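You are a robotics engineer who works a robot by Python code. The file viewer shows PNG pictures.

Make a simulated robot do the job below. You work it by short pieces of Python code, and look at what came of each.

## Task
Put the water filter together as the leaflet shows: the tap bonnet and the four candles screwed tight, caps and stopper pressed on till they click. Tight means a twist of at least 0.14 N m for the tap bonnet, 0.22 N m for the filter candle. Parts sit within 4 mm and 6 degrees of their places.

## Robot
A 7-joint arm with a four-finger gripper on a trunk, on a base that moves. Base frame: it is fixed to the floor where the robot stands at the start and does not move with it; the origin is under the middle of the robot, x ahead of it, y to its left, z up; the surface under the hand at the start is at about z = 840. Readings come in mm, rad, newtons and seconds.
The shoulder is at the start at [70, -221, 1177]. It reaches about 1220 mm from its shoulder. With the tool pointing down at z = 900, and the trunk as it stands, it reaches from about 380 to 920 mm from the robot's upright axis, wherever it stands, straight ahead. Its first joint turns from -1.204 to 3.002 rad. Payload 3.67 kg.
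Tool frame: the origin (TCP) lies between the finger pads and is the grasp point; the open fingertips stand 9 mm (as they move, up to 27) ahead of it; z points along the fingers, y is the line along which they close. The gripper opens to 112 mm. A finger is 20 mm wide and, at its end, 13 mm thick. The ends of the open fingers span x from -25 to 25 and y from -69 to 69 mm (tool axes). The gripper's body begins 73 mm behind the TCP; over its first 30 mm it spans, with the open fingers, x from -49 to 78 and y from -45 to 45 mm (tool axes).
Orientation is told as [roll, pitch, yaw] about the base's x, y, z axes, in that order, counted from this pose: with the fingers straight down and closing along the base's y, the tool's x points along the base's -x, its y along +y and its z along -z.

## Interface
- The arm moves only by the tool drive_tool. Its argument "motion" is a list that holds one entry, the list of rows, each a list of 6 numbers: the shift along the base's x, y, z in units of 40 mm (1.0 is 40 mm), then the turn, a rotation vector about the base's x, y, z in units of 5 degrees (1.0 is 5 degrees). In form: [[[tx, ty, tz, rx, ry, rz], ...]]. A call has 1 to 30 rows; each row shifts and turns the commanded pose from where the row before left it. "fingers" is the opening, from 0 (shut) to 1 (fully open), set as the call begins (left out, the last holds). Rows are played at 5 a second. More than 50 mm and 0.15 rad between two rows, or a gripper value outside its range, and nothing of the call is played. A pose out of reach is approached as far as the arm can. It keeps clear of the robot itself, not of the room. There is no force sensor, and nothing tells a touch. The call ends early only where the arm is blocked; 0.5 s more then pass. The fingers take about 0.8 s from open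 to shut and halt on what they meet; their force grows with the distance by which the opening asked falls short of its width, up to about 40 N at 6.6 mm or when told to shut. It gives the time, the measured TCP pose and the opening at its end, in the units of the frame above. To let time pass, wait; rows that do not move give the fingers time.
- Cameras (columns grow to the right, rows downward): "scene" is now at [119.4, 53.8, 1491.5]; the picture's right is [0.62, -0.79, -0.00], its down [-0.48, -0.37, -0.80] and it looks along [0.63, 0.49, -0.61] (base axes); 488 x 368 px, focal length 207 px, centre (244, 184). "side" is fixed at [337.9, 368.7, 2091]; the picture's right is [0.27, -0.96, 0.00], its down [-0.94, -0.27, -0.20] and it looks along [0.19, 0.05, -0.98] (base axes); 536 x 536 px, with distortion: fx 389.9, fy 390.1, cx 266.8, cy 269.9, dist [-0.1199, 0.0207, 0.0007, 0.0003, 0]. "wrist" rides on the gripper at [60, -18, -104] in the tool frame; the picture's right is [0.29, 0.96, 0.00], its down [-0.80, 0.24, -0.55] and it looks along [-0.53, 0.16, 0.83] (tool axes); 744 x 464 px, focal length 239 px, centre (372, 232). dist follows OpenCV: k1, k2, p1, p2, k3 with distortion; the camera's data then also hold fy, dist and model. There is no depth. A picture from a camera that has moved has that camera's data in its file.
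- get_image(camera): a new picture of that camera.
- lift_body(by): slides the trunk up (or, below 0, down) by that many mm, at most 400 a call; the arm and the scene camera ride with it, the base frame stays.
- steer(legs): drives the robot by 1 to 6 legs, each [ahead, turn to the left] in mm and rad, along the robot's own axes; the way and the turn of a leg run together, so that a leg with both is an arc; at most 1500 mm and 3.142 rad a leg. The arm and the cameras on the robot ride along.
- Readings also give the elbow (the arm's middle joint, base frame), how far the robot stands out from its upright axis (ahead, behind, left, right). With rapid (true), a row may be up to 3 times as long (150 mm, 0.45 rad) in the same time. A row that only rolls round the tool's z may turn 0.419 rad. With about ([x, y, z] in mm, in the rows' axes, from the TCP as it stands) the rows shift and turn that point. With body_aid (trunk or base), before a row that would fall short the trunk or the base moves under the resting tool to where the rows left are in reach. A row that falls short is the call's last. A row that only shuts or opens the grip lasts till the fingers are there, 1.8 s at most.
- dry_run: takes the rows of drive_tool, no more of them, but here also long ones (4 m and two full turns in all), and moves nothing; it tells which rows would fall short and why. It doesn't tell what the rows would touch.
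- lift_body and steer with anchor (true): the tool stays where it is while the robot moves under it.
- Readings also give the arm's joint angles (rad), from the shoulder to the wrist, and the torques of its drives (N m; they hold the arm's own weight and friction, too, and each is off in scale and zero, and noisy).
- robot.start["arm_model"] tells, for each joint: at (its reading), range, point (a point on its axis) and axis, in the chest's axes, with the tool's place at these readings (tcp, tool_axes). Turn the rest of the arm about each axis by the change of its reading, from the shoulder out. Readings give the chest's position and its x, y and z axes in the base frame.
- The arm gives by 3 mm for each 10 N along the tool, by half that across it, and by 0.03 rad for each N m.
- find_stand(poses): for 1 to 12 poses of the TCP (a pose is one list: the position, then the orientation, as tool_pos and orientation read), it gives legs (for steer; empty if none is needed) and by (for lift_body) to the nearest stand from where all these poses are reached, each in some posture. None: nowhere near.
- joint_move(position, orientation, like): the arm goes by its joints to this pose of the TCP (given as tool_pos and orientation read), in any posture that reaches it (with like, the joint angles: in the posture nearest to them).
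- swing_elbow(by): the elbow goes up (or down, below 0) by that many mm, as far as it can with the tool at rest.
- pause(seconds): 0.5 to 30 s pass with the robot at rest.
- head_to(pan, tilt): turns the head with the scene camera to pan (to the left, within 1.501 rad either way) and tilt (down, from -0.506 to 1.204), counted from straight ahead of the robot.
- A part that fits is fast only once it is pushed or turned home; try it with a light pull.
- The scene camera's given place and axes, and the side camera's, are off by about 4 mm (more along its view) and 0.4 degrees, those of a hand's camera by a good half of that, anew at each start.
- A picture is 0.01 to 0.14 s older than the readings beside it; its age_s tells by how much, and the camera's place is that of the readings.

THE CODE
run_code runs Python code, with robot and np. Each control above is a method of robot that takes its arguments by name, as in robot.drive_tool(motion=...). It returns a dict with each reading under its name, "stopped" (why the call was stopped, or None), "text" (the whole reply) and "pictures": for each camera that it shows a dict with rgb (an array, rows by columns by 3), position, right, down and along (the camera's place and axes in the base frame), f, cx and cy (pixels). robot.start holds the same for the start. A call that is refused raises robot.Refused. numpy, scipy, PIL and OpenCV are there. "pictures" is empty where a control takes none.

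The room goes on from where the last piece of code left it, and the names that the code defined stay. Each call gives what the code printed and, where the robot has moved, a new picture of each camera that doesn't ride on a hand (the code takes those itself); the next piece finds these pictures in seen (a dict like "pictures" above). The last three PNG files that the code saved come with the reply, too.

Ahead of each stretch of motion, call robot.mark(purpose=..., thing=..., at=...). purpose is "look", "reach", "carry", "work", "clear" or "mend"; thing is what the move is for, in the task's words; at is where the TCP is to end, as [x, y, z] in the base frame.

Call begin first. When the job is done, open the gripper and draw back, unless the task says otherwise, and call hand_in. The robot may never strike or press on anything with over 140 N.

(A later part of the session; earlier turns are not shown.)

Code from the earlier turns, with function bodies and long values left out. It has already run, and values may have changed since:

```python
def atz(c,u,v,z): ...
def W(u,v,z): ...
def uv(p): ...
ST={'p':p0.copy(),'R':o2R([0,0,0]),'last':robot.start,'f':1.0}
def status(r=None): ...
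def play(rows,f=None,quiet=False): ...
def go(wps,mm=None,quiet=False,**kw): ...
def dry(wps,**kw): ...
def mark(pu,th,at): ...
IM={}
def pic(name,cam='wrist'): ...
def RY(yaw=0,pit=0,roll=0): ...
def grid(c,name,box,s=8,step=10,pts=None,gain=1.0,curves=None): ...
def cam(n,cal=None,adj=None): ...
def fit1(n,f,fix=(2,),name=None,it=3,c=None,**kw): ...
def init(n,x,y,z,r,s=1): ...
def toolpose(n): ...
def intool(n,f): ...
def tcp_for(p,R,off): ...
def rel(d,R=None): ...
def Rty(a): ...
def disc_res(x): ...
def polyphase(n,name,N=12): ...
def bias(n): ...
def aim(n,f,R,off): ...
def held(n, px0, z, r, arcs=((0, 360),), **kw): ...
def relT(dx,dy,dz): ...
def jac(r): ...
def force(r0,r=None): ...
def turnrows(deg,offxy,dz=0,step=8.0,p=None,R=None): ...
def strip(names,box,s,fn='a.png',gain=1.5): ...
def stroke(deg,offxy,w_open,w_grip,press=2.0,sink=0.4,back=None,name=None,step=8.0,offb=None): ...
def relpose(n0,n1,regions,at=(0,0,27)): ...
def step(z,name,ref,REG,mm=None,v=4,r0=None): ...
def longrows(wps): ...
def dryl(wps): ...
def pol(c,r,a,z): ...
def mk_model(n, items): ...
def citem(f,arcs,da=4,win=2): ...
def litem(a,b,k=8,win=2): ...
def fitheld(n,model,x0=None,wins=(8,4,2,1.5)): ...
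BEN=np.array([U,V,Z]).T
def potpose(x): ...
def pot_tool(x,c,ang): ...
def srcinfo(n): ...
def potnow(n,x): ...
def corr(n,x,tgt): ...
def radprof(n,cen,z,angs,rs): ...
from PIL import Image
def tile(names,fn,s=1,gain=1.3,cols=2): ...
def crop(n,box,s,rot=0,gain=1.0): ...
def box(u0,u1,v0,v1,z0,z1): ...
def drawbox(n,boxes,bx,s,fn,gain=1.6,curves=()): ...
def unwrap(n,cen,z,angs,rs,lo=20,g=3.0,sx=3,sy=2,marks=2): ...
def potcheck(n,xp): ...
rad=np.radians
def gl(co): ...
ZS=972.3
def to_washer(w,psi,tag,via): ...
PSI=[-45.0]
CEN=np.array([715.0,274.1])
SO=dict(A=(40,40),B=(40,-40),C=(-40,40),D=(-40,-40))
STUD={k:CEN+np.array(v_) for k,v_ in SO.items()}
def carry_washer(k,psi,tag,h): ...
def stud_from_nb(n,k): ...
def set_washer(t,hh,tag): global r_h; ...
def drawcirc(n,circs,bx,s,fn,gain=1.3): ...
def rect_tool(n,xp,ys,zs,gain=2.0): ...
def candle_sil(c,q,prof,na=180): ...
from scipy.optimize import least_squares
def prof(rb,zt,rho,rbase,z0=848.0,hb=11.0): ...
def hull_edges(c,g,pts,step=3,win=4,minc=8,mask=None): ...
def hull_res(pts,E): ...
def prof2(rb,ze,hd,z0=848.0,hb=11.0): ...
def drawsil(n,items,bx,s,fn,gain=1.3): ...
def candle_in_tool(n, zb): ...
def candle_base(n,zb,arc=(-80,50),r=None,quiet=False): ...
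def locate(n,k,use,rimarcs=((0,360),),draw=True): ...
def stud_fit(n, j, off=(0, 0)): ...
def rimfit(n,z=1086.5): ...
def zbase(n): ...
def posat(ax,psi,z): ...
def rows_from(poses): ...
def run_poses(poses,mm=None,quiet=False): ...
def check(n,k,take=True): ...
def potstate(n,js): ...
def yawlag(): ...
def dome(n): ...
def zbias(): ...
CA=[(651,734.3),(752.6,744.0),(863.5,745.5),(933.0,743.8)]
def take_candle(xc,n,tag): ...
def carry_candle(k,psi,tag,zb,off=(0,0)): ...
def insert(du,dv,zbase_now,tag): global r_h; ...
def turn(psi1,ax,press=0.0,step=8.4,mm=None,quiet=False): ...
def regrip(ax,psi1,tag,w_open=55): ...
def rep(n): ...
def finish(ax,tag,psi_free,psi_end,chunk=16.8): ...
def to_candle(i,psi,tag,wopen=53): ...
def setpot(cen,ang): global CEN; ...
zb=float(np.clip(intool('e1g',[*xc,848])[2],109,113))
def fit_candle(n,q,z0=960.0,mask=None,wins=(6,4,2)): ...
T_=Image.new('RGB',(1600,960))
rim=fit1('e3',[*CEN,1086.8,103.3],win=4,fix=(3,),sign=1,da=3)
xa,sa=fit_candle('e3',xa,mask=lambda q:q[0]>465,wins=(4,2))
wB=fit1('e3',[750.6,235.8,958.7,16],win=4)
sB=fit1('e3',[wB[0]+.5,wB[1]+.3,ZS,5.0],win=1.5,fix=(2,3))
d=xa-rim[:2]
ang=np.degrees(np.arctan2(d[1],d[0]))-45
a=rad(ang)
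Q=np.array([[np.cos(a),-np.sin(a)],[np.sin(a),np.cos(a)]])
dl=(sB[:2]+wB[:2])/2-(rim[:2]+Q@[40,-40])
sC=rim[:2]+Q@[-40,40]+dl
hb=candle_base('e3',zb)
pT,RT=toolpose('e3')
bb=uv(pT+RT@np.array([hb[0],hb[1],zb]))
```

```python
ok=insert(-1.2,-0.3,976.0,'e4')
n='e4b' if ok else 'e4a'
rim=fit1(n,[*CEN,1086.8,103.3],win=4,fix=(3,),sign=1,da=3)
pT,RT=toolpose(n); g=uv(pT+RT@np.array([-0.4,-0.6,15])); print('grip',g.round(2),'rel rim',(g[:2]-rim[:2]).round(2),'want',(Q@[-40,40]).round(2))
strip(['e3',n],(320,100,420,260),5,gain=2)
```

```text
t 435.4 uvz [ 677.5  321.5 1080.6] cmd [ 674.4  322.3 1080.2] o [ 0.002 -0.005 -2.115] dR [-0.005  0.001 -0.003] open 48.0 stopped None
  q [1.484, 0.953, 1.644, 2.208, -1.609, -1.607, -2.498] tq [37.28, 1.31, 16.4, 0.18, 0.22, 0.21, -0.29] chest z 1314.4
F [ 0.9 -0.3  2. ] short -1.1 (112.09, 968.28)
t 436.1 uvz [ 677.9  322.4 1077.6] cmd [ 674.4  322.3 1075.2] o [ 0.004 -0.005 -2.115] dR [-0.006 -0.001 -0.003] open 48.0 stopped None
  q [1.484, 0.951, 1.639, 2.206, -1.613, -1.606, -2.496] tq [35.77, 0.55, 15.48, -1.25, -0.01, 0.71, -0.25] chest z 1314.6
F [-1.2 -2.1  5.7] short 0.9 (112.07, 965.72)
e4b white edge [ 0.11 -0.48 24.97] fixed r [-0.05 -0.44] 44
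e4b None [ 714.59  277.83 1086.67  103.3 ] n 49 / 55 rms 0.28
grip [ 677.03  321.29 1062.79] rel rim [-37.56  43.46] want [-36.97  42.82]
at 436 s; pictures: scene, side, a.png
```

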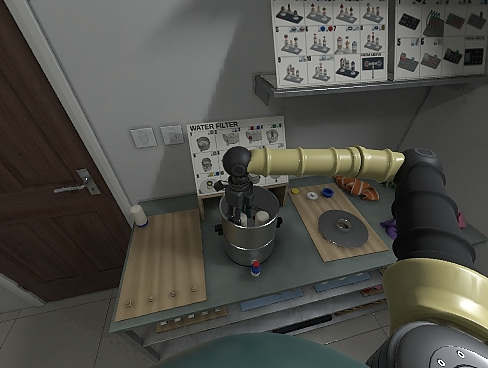

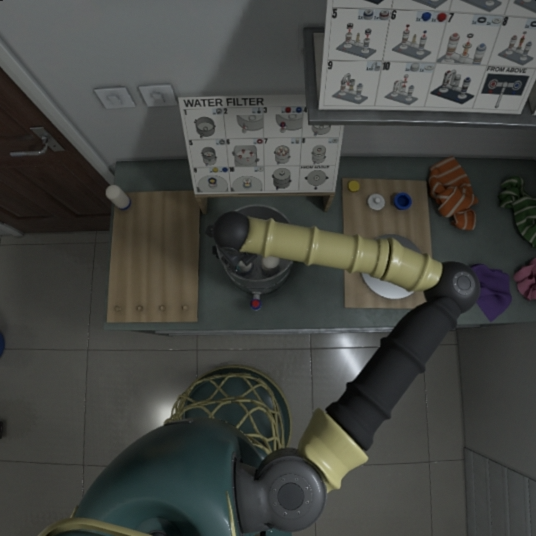

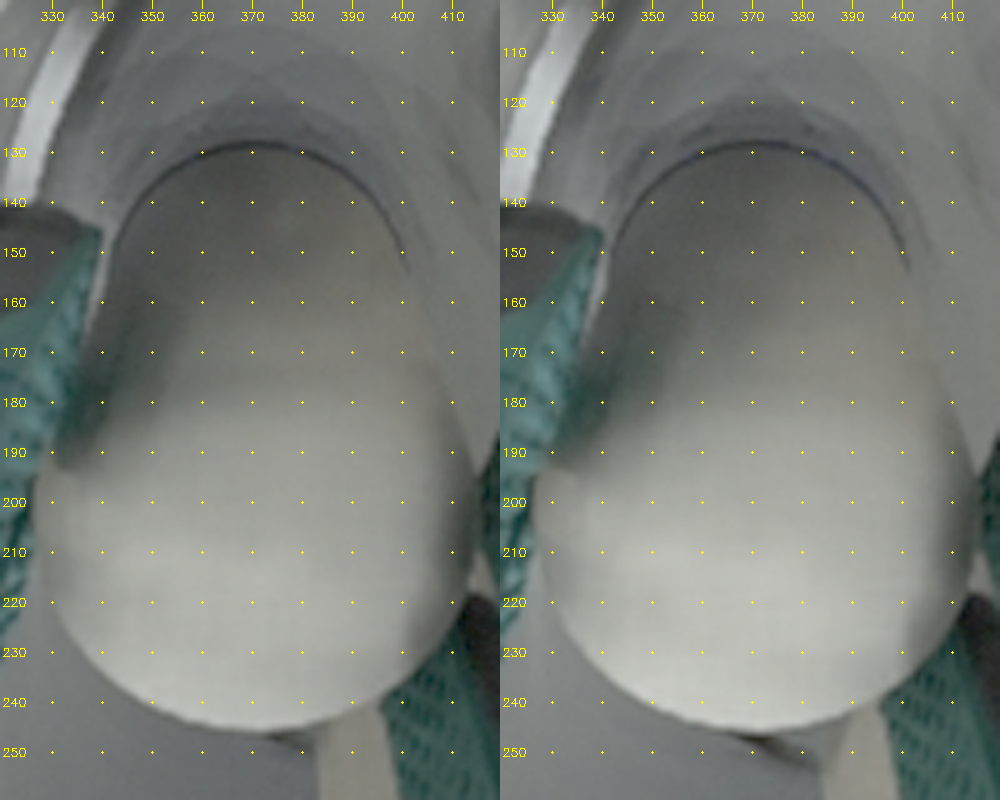

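```python
AXC=np.array([674.5,321.6]); ZTRUE=1075.2
mark('work','filter candle',ST['p'])
OFFG=np.array([-0.4,-0.5,0]); turn(-57,AXC,quiet=True); rep('e5')
OFFG=np.array([-0.5,-0.5,0]); regrip(AXC,221,'e6'); r_h=ST['last']
if 1073.0<ST['last']['tool_pos'][2]<1077.5:
    turn(-57,AXC,press=0.5,quiet=True); rep('e7')
    rim=fit1('e7',[*CEN,1086.8,103.3],win=4,fix=(3,),sign=1,da=3)
    grid(IM['e7'],'a.png',(0,0,744,464),s=1.5,step=50,gain=1.5)
print('elbow',uv(np.array(ST['last']['elbow'])).round(0))
```

```text
e5 psi -57 tq7 0.01 lag -0.0019 w 48.0 at [ 677.6  320.9 1077.8] bias [ 2.9 -1.3  3.8] (112.16, 964.46) F [ 3. -2.  5.] q3 1.712 chest 1316.8
regrip: bias 1.0 open at [ 678.8  322.1 1074.5] gripped at [ 678.8  321.9 1074.3] w 48.2 (109.62, 964.37) cand [-1.  0.]
e7 psi -57 tq7 -0.09 lag -0.0089 w 48.2 at [ 678.3  322.  1072.5] bias [ 3.6 -0.3  0. ] (109.75, 963.08) F [ 1.7 -2.8  2. ] q3 1.82 chest 1317.6
e7 None [ 715.14  277.7  1086.15  103.3 ] n 60 / 63 rms 0.15
elbow [ 544. -136. 1243.]
at 457 s; pictures: scene, side, a.png
```

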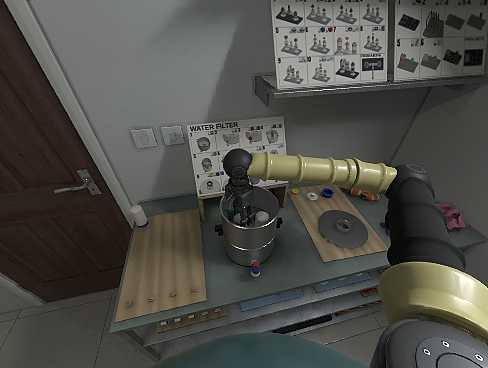

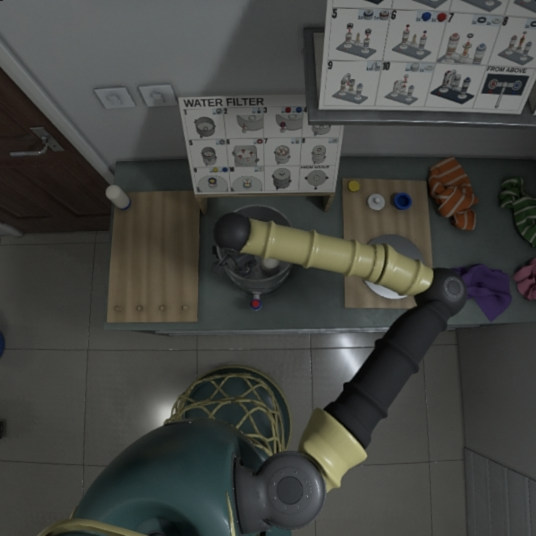

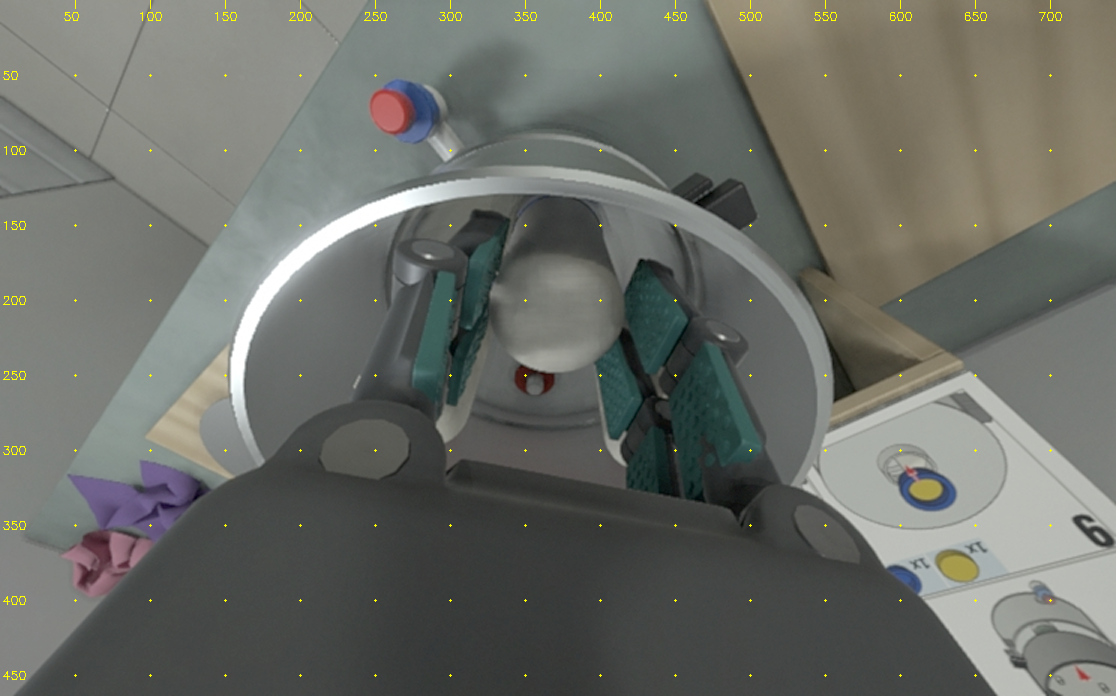

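```python
ZTRUE=1075.0
regrip(AXC,221,'e8'); r_h=ST['last']
if 1073.0<ST['last']['tool_pos'][2]<1077.5:
    turn(-57,AXC,press=0.3,quiet=True); t7,yl=rep('e9')
    if t7<0.15 and yl<0.007:
        regrip(AXC,221,'e10'); r_h=ST['last']
        if 1073.0<ST['last']['tool_pos'][2]<1077.5:
            hits=finish(AXC,'e11',-8,-78); print(hits)
pic('e12')
rim=fit1('e12',[*CEN,1086.8,103.3],win=5,fix=(3,),sign=1,da=3)
grid(IM['e12'],'a.png',(0,0,744,464),s=1.5,step=50,gain=1.5)
print('elbow',uv(np.array(ST['last']['elbow'])).round(0))
```

```text
regrip: bias 0.5 open at [ 677.6  322.6 1076. ] gripped at [ 677.7  322.4 1075.7] w 48.0 (111.87, 963.53) cand [-0.1 -0.1]
e9 psi -57 tq7 -0.12 lag -0.0109 w 48.0 at [ 677.2  322.5 1073.3] bias [2.5 0.2 0.3] (112.0, 961.65) F [2.3 0.1 2.2] q3 1.859 chest 1312.4
regrip: bias 0.6 open at [ 677.6  321.6 1074.1] gripped at [ 677.9  322.1 1074.6] w 48.1 (113.25, 961.56) cand [-0.2 -0.4]
e11_ psi -8 tq7 -0.1 lag -0.0111 w 48.1 at [ 677.   322.9 1074.8] bias [2.9 0.7 2.1] (113.53, 960.66) F [ 4.2 -4.   2.7] q3 1.874 chest 1312.9
e11_0 psi -25 tq7 -0.06 lag -0.0079 w 48.1 at [ 677.1  322.9 1074.8] bias [2.9 0.7 2.1] (113.59, 960.77) F [ 3.6 -2.9  1.9] q3 1.899 chest 1314.3
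e11_1 psi -42 tq7 0.57 lag 0.0093 w 48.1 at [ 677.4  323.2 1074.6] bias [2.9 0.9 1.9] (113.99, 960.09) F [ 0.6 -3.  -0.7] q3 1.899 chest 1313.1
e11_2 psi -58 tq7 0.08 lag -0.0024 w 48.1 at [ 677.5  323.1 1074.3] bias [2.8 0.9 1.6] (113.31, 959.72) F [-1.6 -4.2 -0.4] q3 1.848 chest 1316.6
e11_3 psi -75 tq7 0.62 lag 0.0098 w 48.1 at [ 677.6  322.3 1073.7] bias [2.8 0.1 1. ] (112.95, 960.06) F [-0.6 -4.   0.7] q3 1.847 chest 1313.8
e11_4 psi -78 tq7 0.37 lag 0.0136 w 48.1 at [ 677.7  322.5 1073.6] bias [2.8 0.4 0.9] (112.69, 959.95) F [-0.4 -3.1  0.5] q3 1.845 chest 1313.8
2
e12 None [ 714.92  277.34 1085.58  103.3 ] n 58 / 61 rms 0.23
elbow [ 546. -133. 1232.]
at 486 s; pictures: scene, side, a.png
```

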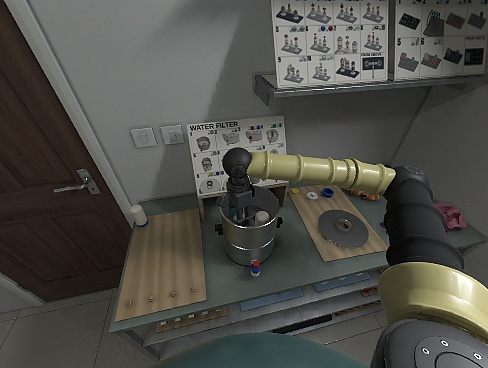

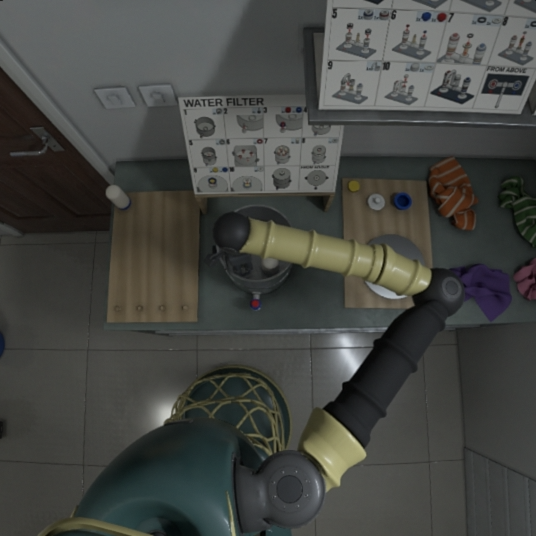

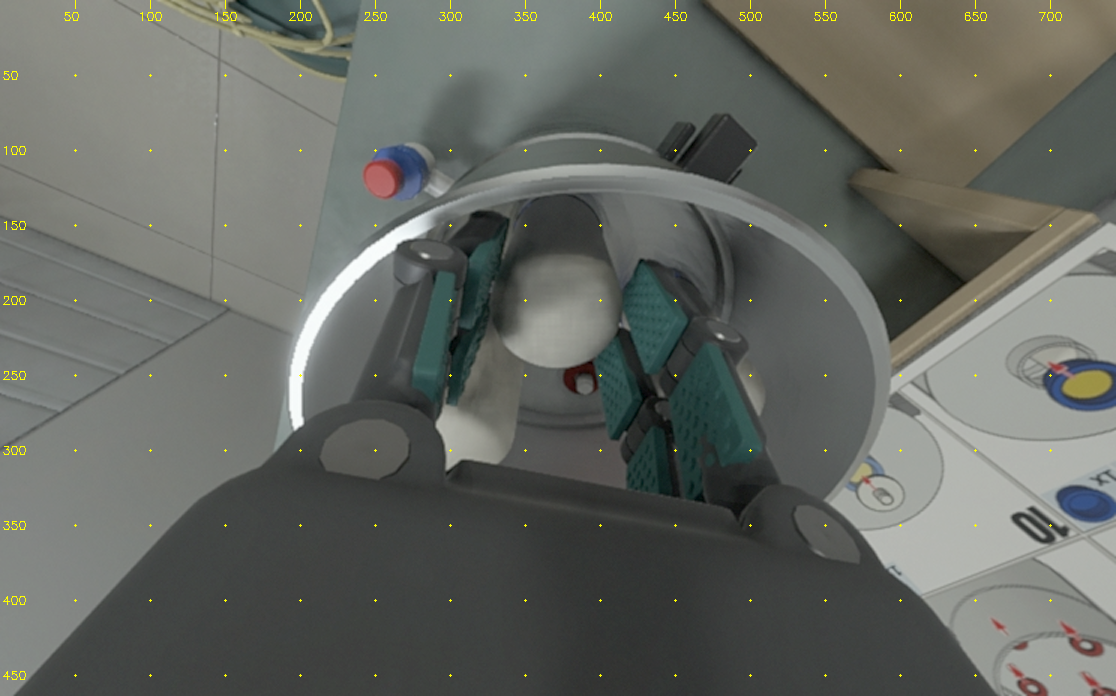

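```python
c=cam('e0'); print('bench back edge',[uv(atz(c,*q,840)).round(0) for q in [(355.5,297),(300,289)]])
def to_candle(i,psi,tag,wopen=53):
    y0=PSI[0]; p0=ST['p'].copy(); q=uv(p0); R=RY(rad(psi))
    mark('clear','filter candle',p0+[0,0,75])
    play([[0.]*6],wopen/112,True); b=zbias(); print('bias',b)
    ST['p']=ST['p']+np.array([0,0,b-1.0]); p0=ST['p'].copy()
    go([(np.array([p0[0],p0[1],1122.]),None),(np.array([p0[0],p0[1],1155.]),RY(rad(y0+14)))],v=25,quiet=True); y0+=14
    pic(tag+'u'); fit1(tag+'u',[*CEN,1086.8,103.3],win=5,fix=(3,),sign=1,da=3)
    ez=ST['last']['elbow'][2]
    if ez<1330:
        r=robot.swing_elbow(by=float(1400-ez)); ST['last']=r; status(); print('elbow',uv(np.array(r['elbow'])).round(0))
    ph=tcp_for(W(*CA[i],958),R,np.array([-0.8,-0.8,26+12]))-BEN@np.array([3.0,0.3,1.0])
    d=psi-y0; e=uv(ph)
    f1=0.3; f2=0.72
    wps=[(W(q[0]+(e[0]-q[0])*0.15,q[1]+(e[1]-q[1])*0.3,1160),RY(rad(y0+d*f1))),(W(q[0]+(e[0]-q[0])*0.65,q[1]+(e[1]-q[1])*0.72,1130),RY(rad(y0+d*f2))),(ph+[0,0,45],R),(ph,R)]
    dry(wps,blend=25,w=0.14)
    mark('reach','filter candle',ph-[0,0,36])
    go(wps,blend=25,w=0.14,mm=62); PSI[0]=psi
    pic(tag)
    x,sl=fit_candle(tag,CA[i],z0=848.0,wins=(8,5,2))
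    print('elbow',uv(np.array(ST['last']['elbow'])).round(0))
    drawsil(tag,[(sl,'red')],(280,90,470,300),5,'a.png',gain=1.5)
    return x
xc=to_candle(3,70,'f0')
```

```text
bench back edge [array([1093.,  789.,  840.]), array([1100.,  702.,  840.])]
bias 1.6060358745367012
f0u None [ 714.19  278.03 1087.32  103.3 ] n 66 / 95 rms 0.46
t 489.5 uvz [ 677.3  322.6 1154.7] cmd [ 674.9  322.2 1155. ] o [ 0.    -0.001 -0.833] dR [-0.001 -0.001 -0.013] open 52.8 stopped None
  q [1.55, 0.941, 1.758, 2.197, -1.482, -1.717, 2.512] tq [36.81, -1.08, 17.12, -2.27, 0.1, 0.2, -0.2] chest z 1304.8
elbow [ 554. -139. 1302.]
20 every row is in reach
t 494.6 uvz [932.3 742.3 994.8] cmd [929. 743. 995.] o [ 0.002 -0.006  1.508] dR [ 0.006  0.002 -0.01 ] open 62.0 stopped None
  q [1.47, -0.03, 1.553, 0.934, -1.644, -1.494, -0.12] tq [57.27, -3.22, 14.12, 0.09, 0.11, 0.23, -0.09] chest z 1306.8
f0 candle [934.56 742.92] 121 0.32
elbow [ 679.  335. 1252.]
at 495 s; pictures: scene, side, a.png
```

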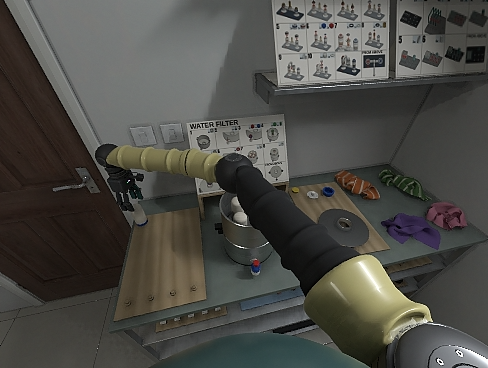

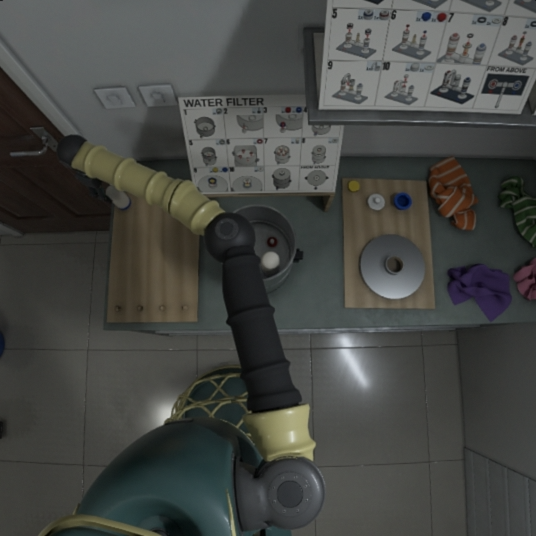

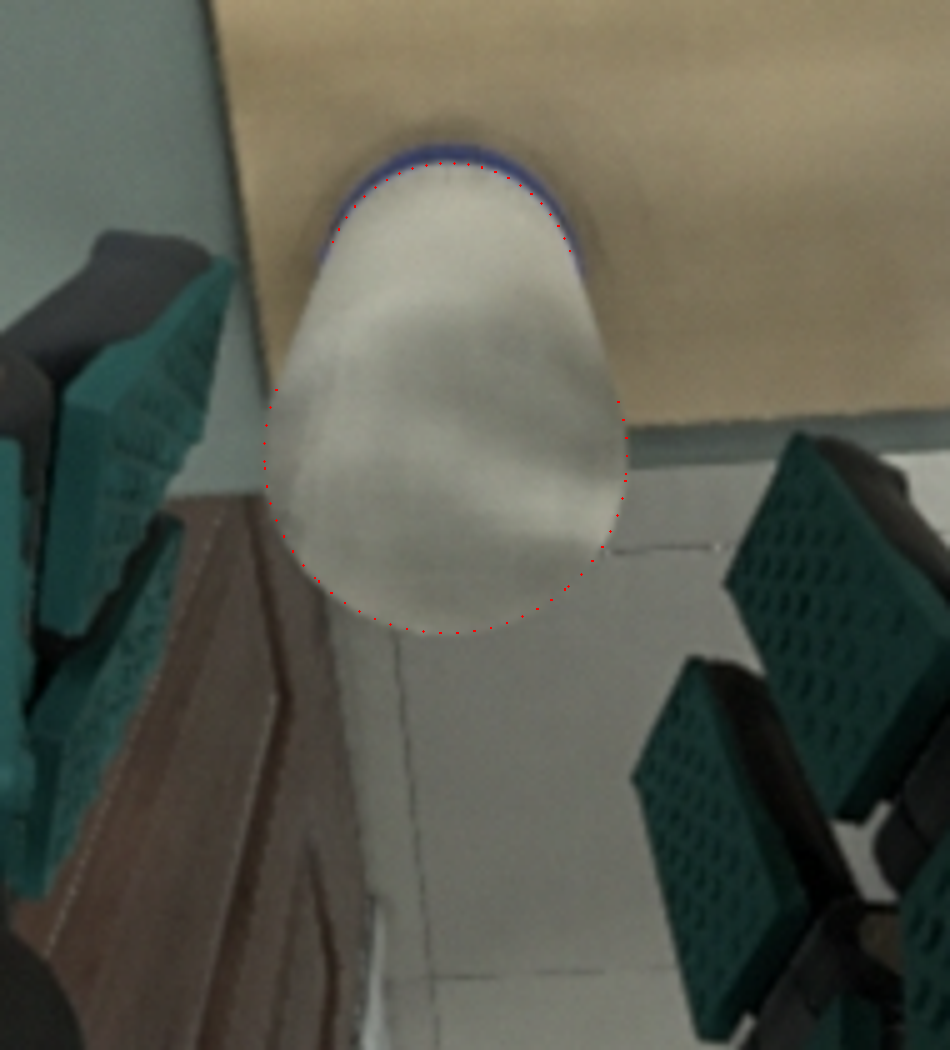

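```python
take_candle(xc,'f0','f1')
rim=fit1('f0u',[714.3,277.8,1086.8,103.3],win=3,fix=(3,),sign=1,da=3)
wB=fit1('f0u',[751,235,958.7,16],win=4)
for k in 'AD': 
    try: fit_candle('f0u',STUD[k],wins=(4,2))
    except Exception as e: print(k,e)
setpot((714.3,277.7),-4.5); print(STUD['B'])
zb=float(np.clip(intool('f1g',[*xc,848])[2],109,113)); print(zb)
if 47.3<ST['last']['opening']<49.2:
    carry_candle('B',222,'f2',zb)
    grid(IM['f2'],'a.png',(0,0,744,464),s=2,step=50,gain=1.6)
    print('elbow',uv(np.array(ST['last']['elbow'])).round(0))
```

```text
t 496.1 uvz [933.1 743.1 958.3] cmd [930.1 743.1 958.8] o [ 0.002 -0.006  1.508] dR [ 0.006  0.002 -0.01 ] open 62.0 stopped None
  q [1.44, -0.042, 1.531, 0.904, -1.651, -1.459, -0.136] tq [57.39, -3.62, 14.39, 0.64, -0.06, 0.2, -0.17] chest z 1303.9
t 497.0 uvz [933.2 743.1 958.4] cmd [930.1 743.1 958.8] o [ 0.003 -0.006  1.507] dR [ 0.006  0.003 -0.011] open 48.2 stopped None
  q [1.44, -0.044, 1.531, 0.901, -1.649, -1.459, -0.138] tq [56.52, -3.05, 14.36, 0.78, -0.02, 0.2, -0.18] chest z 1303.9
(111.32, 846.7) (111.44, 846.79)
f1g white edge [ 0.23 -0.27 25.18] fixed r [ 0.33 -0.3 ] 44
f0u None [ 714.19  278.03 1087.32  103.3 ] n 66 / 95 rms 0.46
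f0u None [747.75 236.76 958.7   15.52] n 60 / 71 rms 0.33
f0u candle [757.1  315.17] 64 0.37
f0u candle [670.25 241.75] 66 0.14
[751.03832952 234.68494282]
110.22103026850137
27 every row is in reach
t 503.9 uvz [ 751.3  236.7 1087.5] cmd [ 748.6  234.2 1088.3] o [ 0.001 -0.002 -2.124] dR [-0.002  0.    -0.012] open 48.2 stopped None
  q [1.585, 1.063, 1.571, 2.058, -1.559, -1.583, -2.744] tq [37.99, 0.1, 19.66, -1.05, 0.0, 0.01, -0.17] chest z 1303.7
f2 white edge [ 0.51 -0.63 24.9 ] fixed r [ 0.28 -0.57] 44
(111.51, 976.38)
elbow [ 509. -180. 1307.]
at 504 s; pictures: scene, side, b.png, a.png
```

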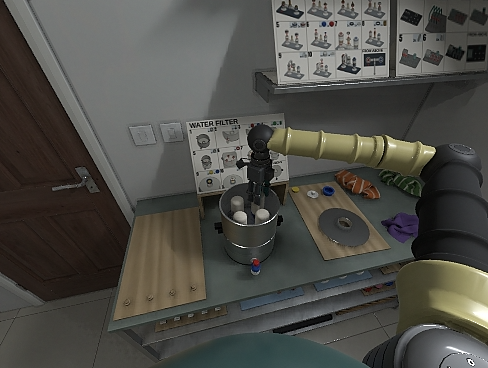

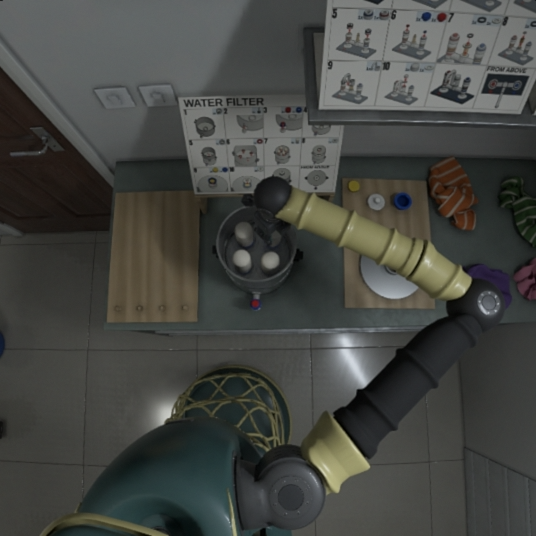

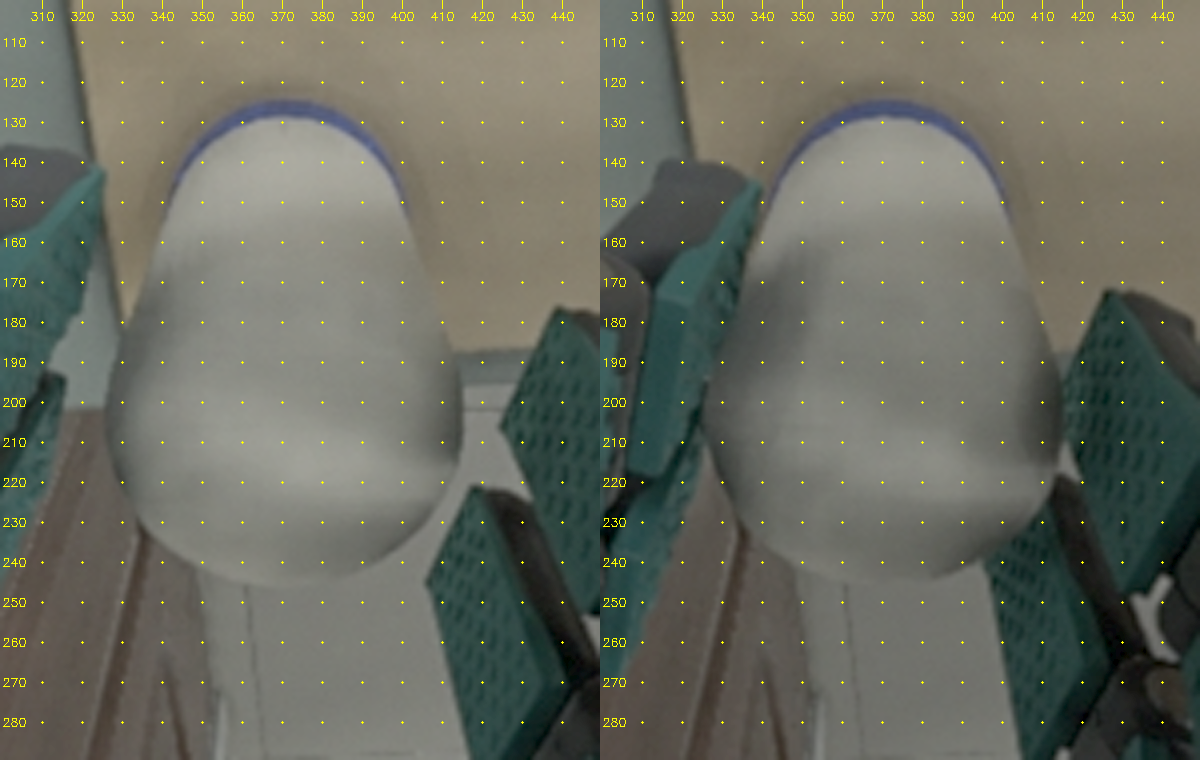

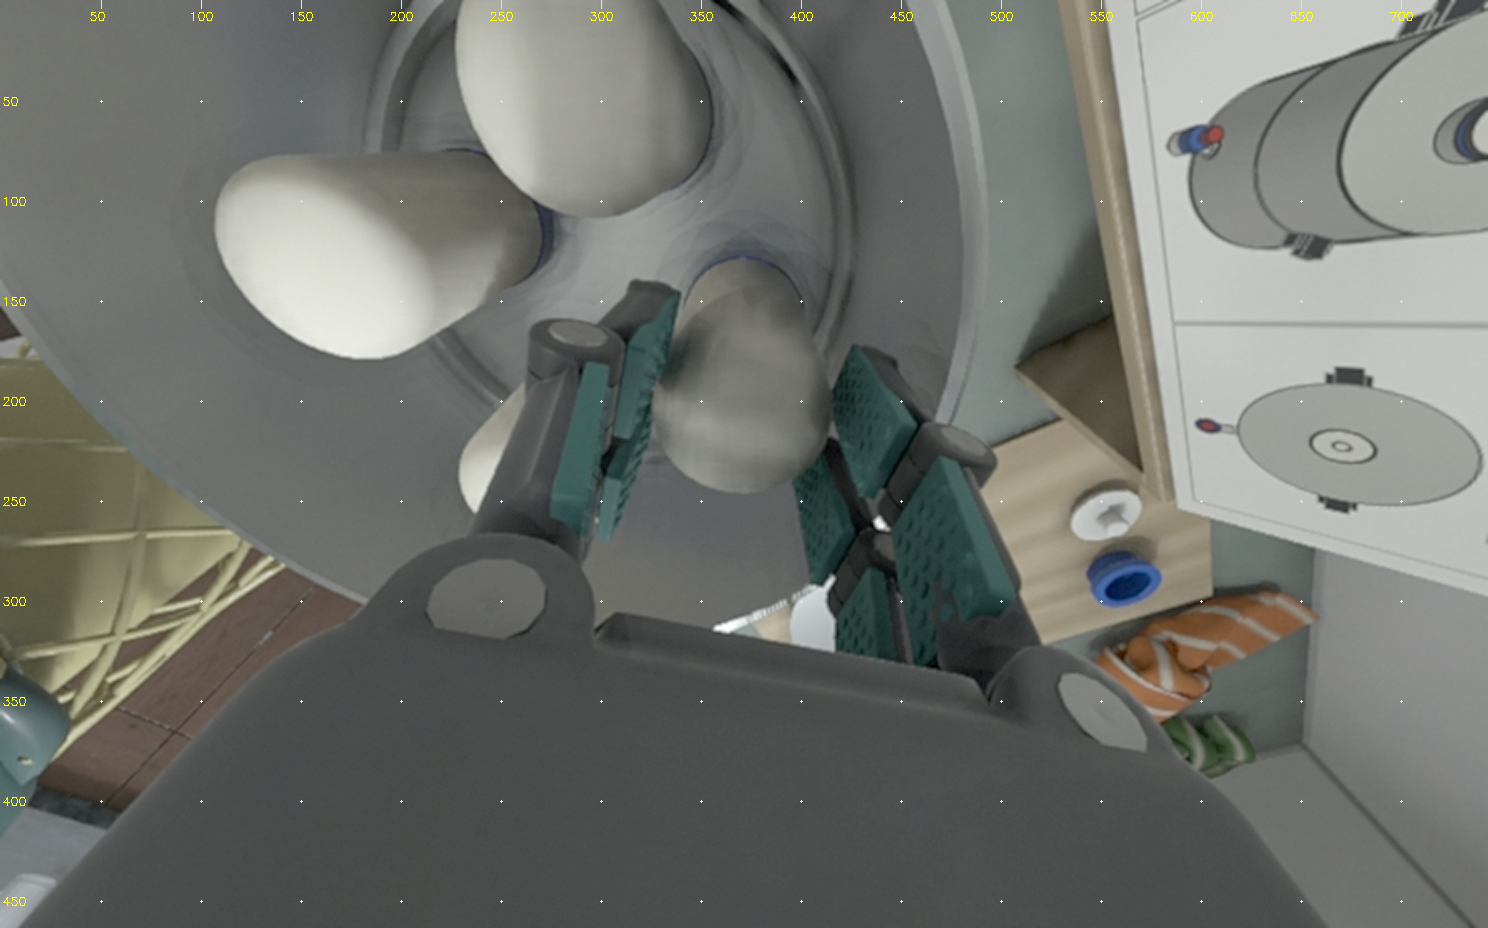

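```python
rim=fit1('f2',[714.3,277.8,1086.8,103.3],win=4,fix=(3,),sign=1,da=3)
xa,sa=fit_candle('f2',STUD['A'],wins=(6,4,2)); xc_,sc_=fit_candle('f2',STUD['C'],wins=(6,4,2),mask=lambda q:not(q[0]>243 and q[1]<102))
cp=uv(cam('f2')['position']); print(cp)
bs=[]
for q in (xa,xc_):
    a0=np.degrees(np.arctan2(cp[1]-q[1],cp[0]-q[0]))
    bs.append(fit1('f2',[*q,971,24.9],fix=(2,3),arcs=((a0-60,a0+60),) if q is xa else ((a0-60,a0-5),(a0+35,a0+65)),win=3,sign=-1,da=3))
def BfromAC(A_,C_):
    d=(A_-C_); d=d/np.linalg.norm(d); m=(A_+C_)/2; n_=np.array([d[1],-d[0]]); print('dist',np.linalg.norm(A_-C_).round(2),'ang',np.degrees(np.arctan2(d[1],d[0])).round(2),'centre',(m+40*n_).round(2)); return m+40*d+80*n_
print(BfromAC(xa,xc_),BfromAC(bs[0][:2],bs[1][:2]))
hb=candle_base('f2',zb); pT,RT=toolpose('f2'); bb=uv(pT+RT@np.array([hb[0],hb[1],zb])); print('base',bb,'axis',(BEN.T@RT[:,2]).round(4))
drawsil('f2',[(sa,'red'),(sc_,'red')],(90,0,380,200),5,'a.png',gain=1.6)
```

```text
f2 None [ 713.32  280.07 1087.59  103.3 ] n 41 / 51 rms 0.33
f2 candle [757.13 315.87] 106 0.22
f2 candle [677.04 322.8 ] 168 0.34
[ 783.92083972  288.00565249 1191.19010676]
f2 None [758.79 314.94 971.    24.9 ] n 40 / 40 rms 0.25
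f2 None [677.62 323.32 971.    24.9 ] n 21 / 26 rms 0.23
dist 80.39 ang -4.95 centre [713.64 279.48]
dist 81.6 ang -5.89 centre [714.1  279.34]
[750.04098631 236.18134066] [749.78540878 235.44570011]
f2 white edge [ 0.51 -0.63 24.9 ] fixed r [ 0.28 -0.57] 44
base [750.9317732  235.01511556 977.66586261] axis [-0.0004 -0.0026 -1.    ]
at 504 s; pictures: a.png
```

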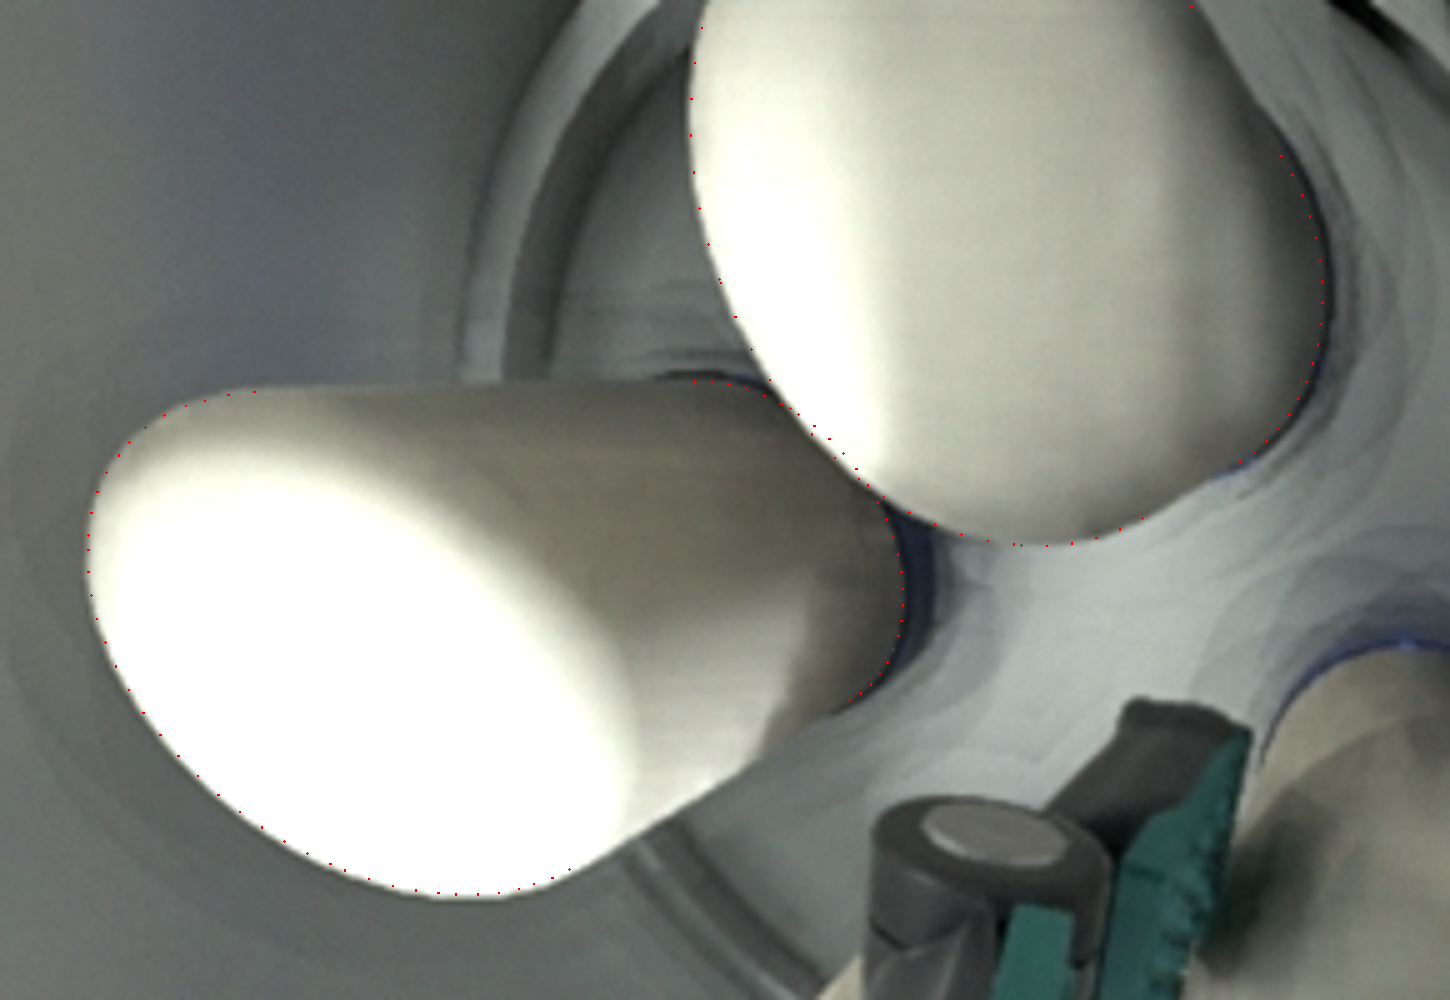

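```python
setpot((713.6,279.4),-5.0)
ok=insert(-0.9,1.2,977.2,'f3')
n='f3b' if ok else 'f3a'
rim=fit1(n,[*CEN,1086.8,103.3],win=4,fix=(3,),sign=1,da=3)
xa,sa=fit_candle(n,STUD['A'],wins=(6,4,2)); xc_,sc_=fit_candle(n,STUD['C'],wins=(6,4,2),mask=lambda q:not(q[0]>243 and q[1]<102))
pT,RT=toolpose(n); g=uv(pT+RT@np.array([-0.2,-0.6,15])); print('grip',g.round(2),'B',BfromAC(xa,xc_).round(2),'rel rim',(g[:2]-rim[:2]).round(2),'want',(STUD['B']-CEN).round(2))
strip(['f2',n],(320,100,420,260),5,gain=2)
```

```text
t 505.0 uvz [ 751.3  237.4 1080.3] cmd [ 747.7  235.4 1080.1] o [ 0.001 -0.004 -2.126] dR [-0.004  0.001 -0.014] open 48.2 stopped None
  q [1.578, 1.059, 1.56, 2.058, -1.567, -1.571, -2.74] tq [37.08, -0.46, 19.27, -1.12, -0.03, 0.31, -0.15] chest z 1303.7
F [-0.7 -1.1  1.5] short 1.0 (111.54, 969.2)
t 505.7 uvz [ 750.5  236.8 1077.6] cmd [ 747.7  235.4 1075.1] o [-0.001 -0.004 -2.126] dR [-0.003  0.003 -0.014] open 48.2 stopped None
  q [1.576, 1.061, 1.555, 2.056, -1.571, -1.564, -2.744] tq [35.85, -2.18, 16.55, -0.43, 0.66, 0.48, -0.16] chest z 1303.8
F [ 1.2 -3.1  6. ] short 3.3 (111.55, 965.13)
f3b white edge [ 0.58 -0.6  24.8 ] fixed r [ 0.23 -0.51] 44
f3b None [ 712.85  278.85 1086.64  103.3 ] n 31 / 40 rms 0.37
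f3b candle [755.91 316.44] 115 0.27
f3b candle [675.23 323.22] 169 0.52
dist 80.97 ang -4.81 centre [712.21 279.97]
grip [ 749.68  236.03 1061.69] B [748.72 236.76] rel rim [ 36.84 -42.82] want [ 36.36 -43.33]
at 506 s; pictures: scene, side, a.png
```

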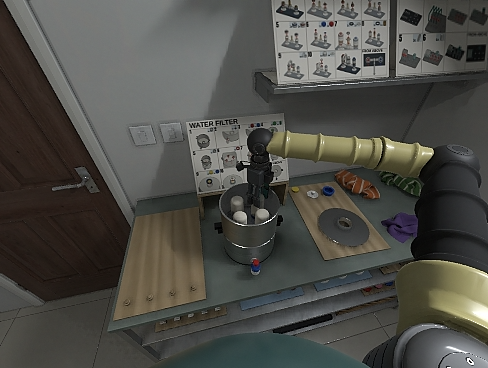

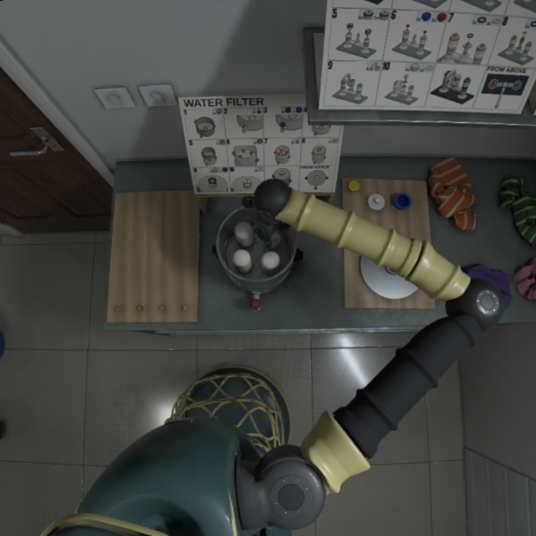

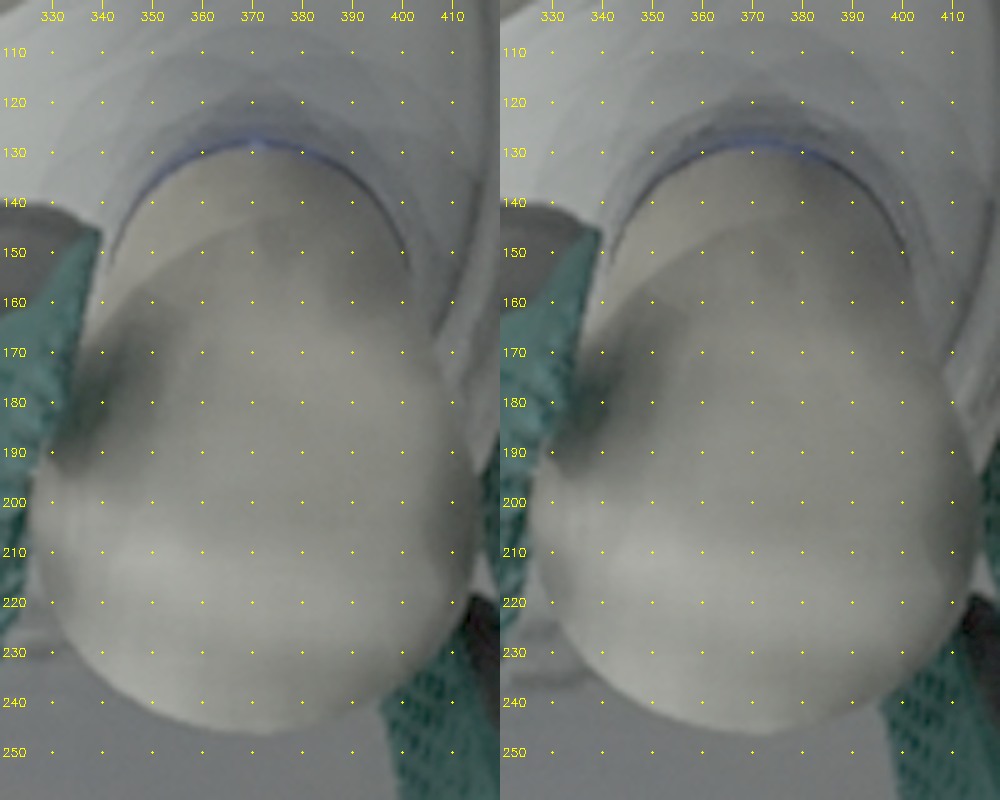

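```python
AXB=np.array([746.8,235.8]); ZTRUE=1075.2
mark('work','filter candle',ST['p'])
OFFG=np.array([-0.2,-0.5,0]); turn(-57,AXB,quiet=True); rep('f4')
OFFG=np.array([-0.5,-0.5,0]); regrip(AXB,220,'f5'); r_h=ST['last']
okz=lambda:1073.0<ST['last']['tool_pos'][2]<1077.5
if okz():
    turn(-58,AXB,press=0.3,quiet=True); t7,yl=rep('f6')
    rim=fit1('f6',[*CEN,1086.8,103.3],win=4,fix=(3,),sign=1,da=3)
    if t7<0.15 and np.hypot(*(rim[:2]-CEN))<2.5:
        regrip(AXB,220,'f7'); r_h=ST['last']
        if okz():
            turn(-58,AXB,press=0.3,quiet=True); t7,yl=rep('f8')
            rim=fit1('f8',[*CEN,1086.8,103.3],win=4,fix=(3,),sign=1,da=3)
pic('f9'); grid(IM['f9'],'a.png',(0,0,744,464),s=1.5,step=50,gain=1.5)
print('elbow',uv(np.array(ST['last']['elbow'])).round(0))
```

```text
f4 psi -57 tq7 -0.21 lag -0.0169 w 48.2 at [ 751.   235.4 1075.9] bias [ 3.9 -0.8  2. ] (113.43, 962.02) F [ 1.7 -7.2  6. ] q3 1.431 chest 1302.4
regrip: bias -0.6 open at [ 750.   237.4 1077.4] gripped at [ 750.1  237.2 1077.7] w 47.8 (111.53, 965.33) cand [-1.1  0.3]
elbow [ 505. -179. 1311.]
at 519 s; pictures: scene, side, a.png
```

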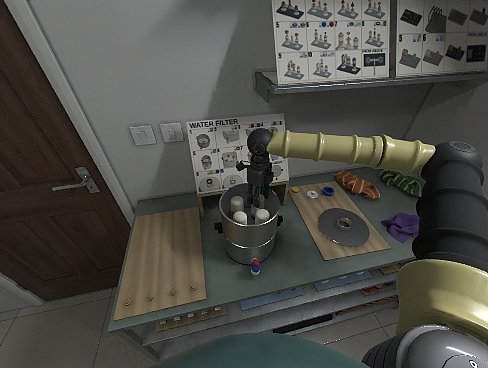

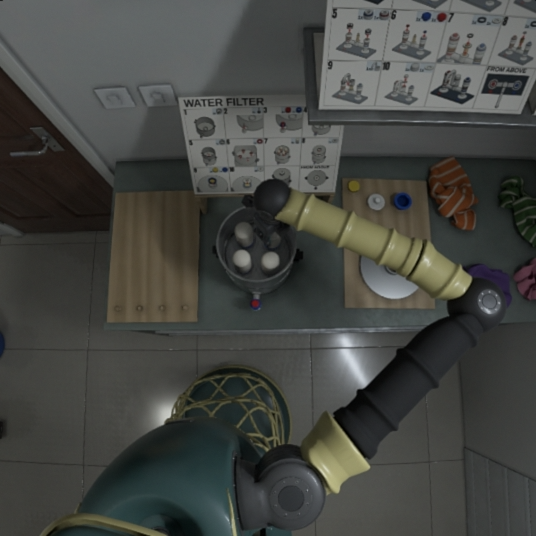

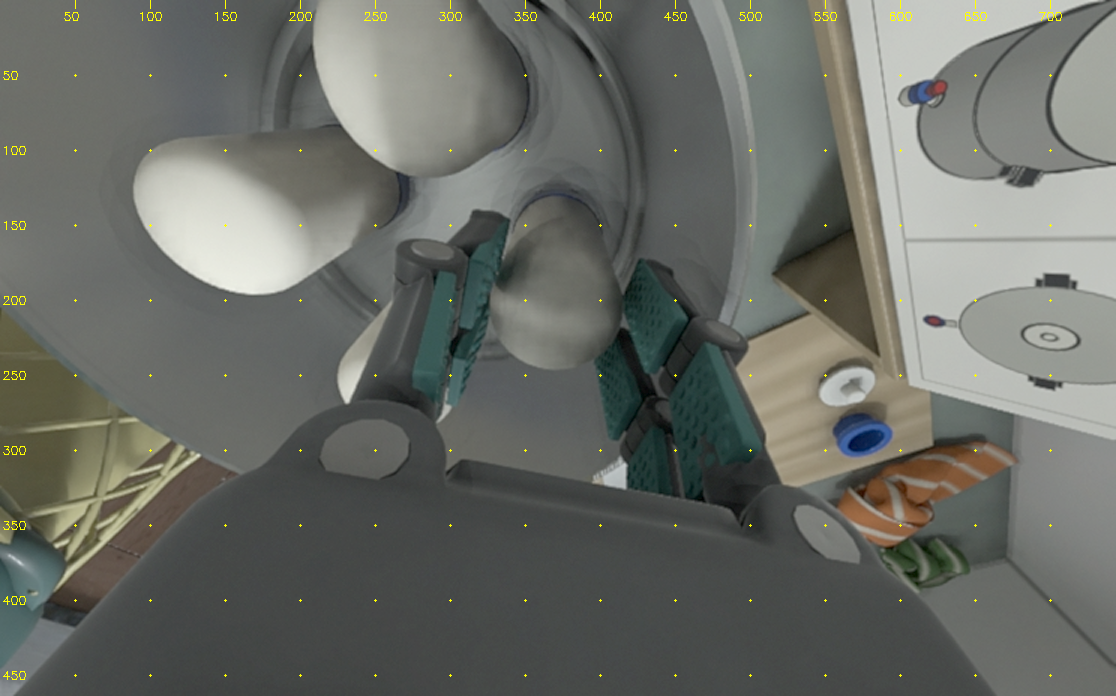

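```python
turn(-58,AXB,press=0.8,quiet=True); t7,yl=rep('f6')
rim=fit1('f6',[*CEN,1086.8,103.3],win=4,fix=(3,),sign=1,da=3)
okz=lambda:1073.0<ST['last']['tool_pos'][2]<1077.6
if t7<0.15 and np.hypot(*(rim[:2]-CEN))<2.5:
    ZTRUE=1074.6
    regrip(AXB,220,'f7'); r_h=ST['last']
    if okz():
        turn(-58,AXB,press=0.4,quiet=True); t7,yl=rep('f8')
        rim=fit1('f8',[*CEN,1086.8,103.3],win=4,fix=(3,),sign=1,da=3)
pic('f9'); grid(IM['f9'],'a.png',(0,0,744,464),s=1.5,step=50,gain=1.5)
print('elbow',uv(np.array(ST['last']['elbow'])).round(0))
```

```text
f6 psi -58 tq7 -0.11 lag -0.0164 w 47.8 at [ 750.1  235.8 1076.3] bias [ 3.2 -0.7  2.5] (114.61, 960.85) F [-0.8 -3.8  3.6] q3 1.501 chest 1300.5
f6 None [ 714.15  278.63 1086.93  103.3 ] n 52 / 53 rms 0.19
regrip: bias 0.9 open at [ 749.6  236.3 1074.5] gripped at [ 751.   236.4 1074. ] w 48.2 (111.16, 961.76) cand [-0.9 -0. ]
f8 psi -58 tq7 -0.16 lag -0.0224 w 48.2 at [ 750.4  235.5 1072.6] bias [ 3.5 -1.   0.5] (112.78, 958.79) F [ 2.2 -7.2  2.9] q3 1.354 chest 1306.2
f8 None [ 716.95  276.33 1085.47  103.3 ] n 22 / 35 rms 0.38
elbow [ 510. -176. 1345.]
at 540 s; pictures: scene, side, a.png
```

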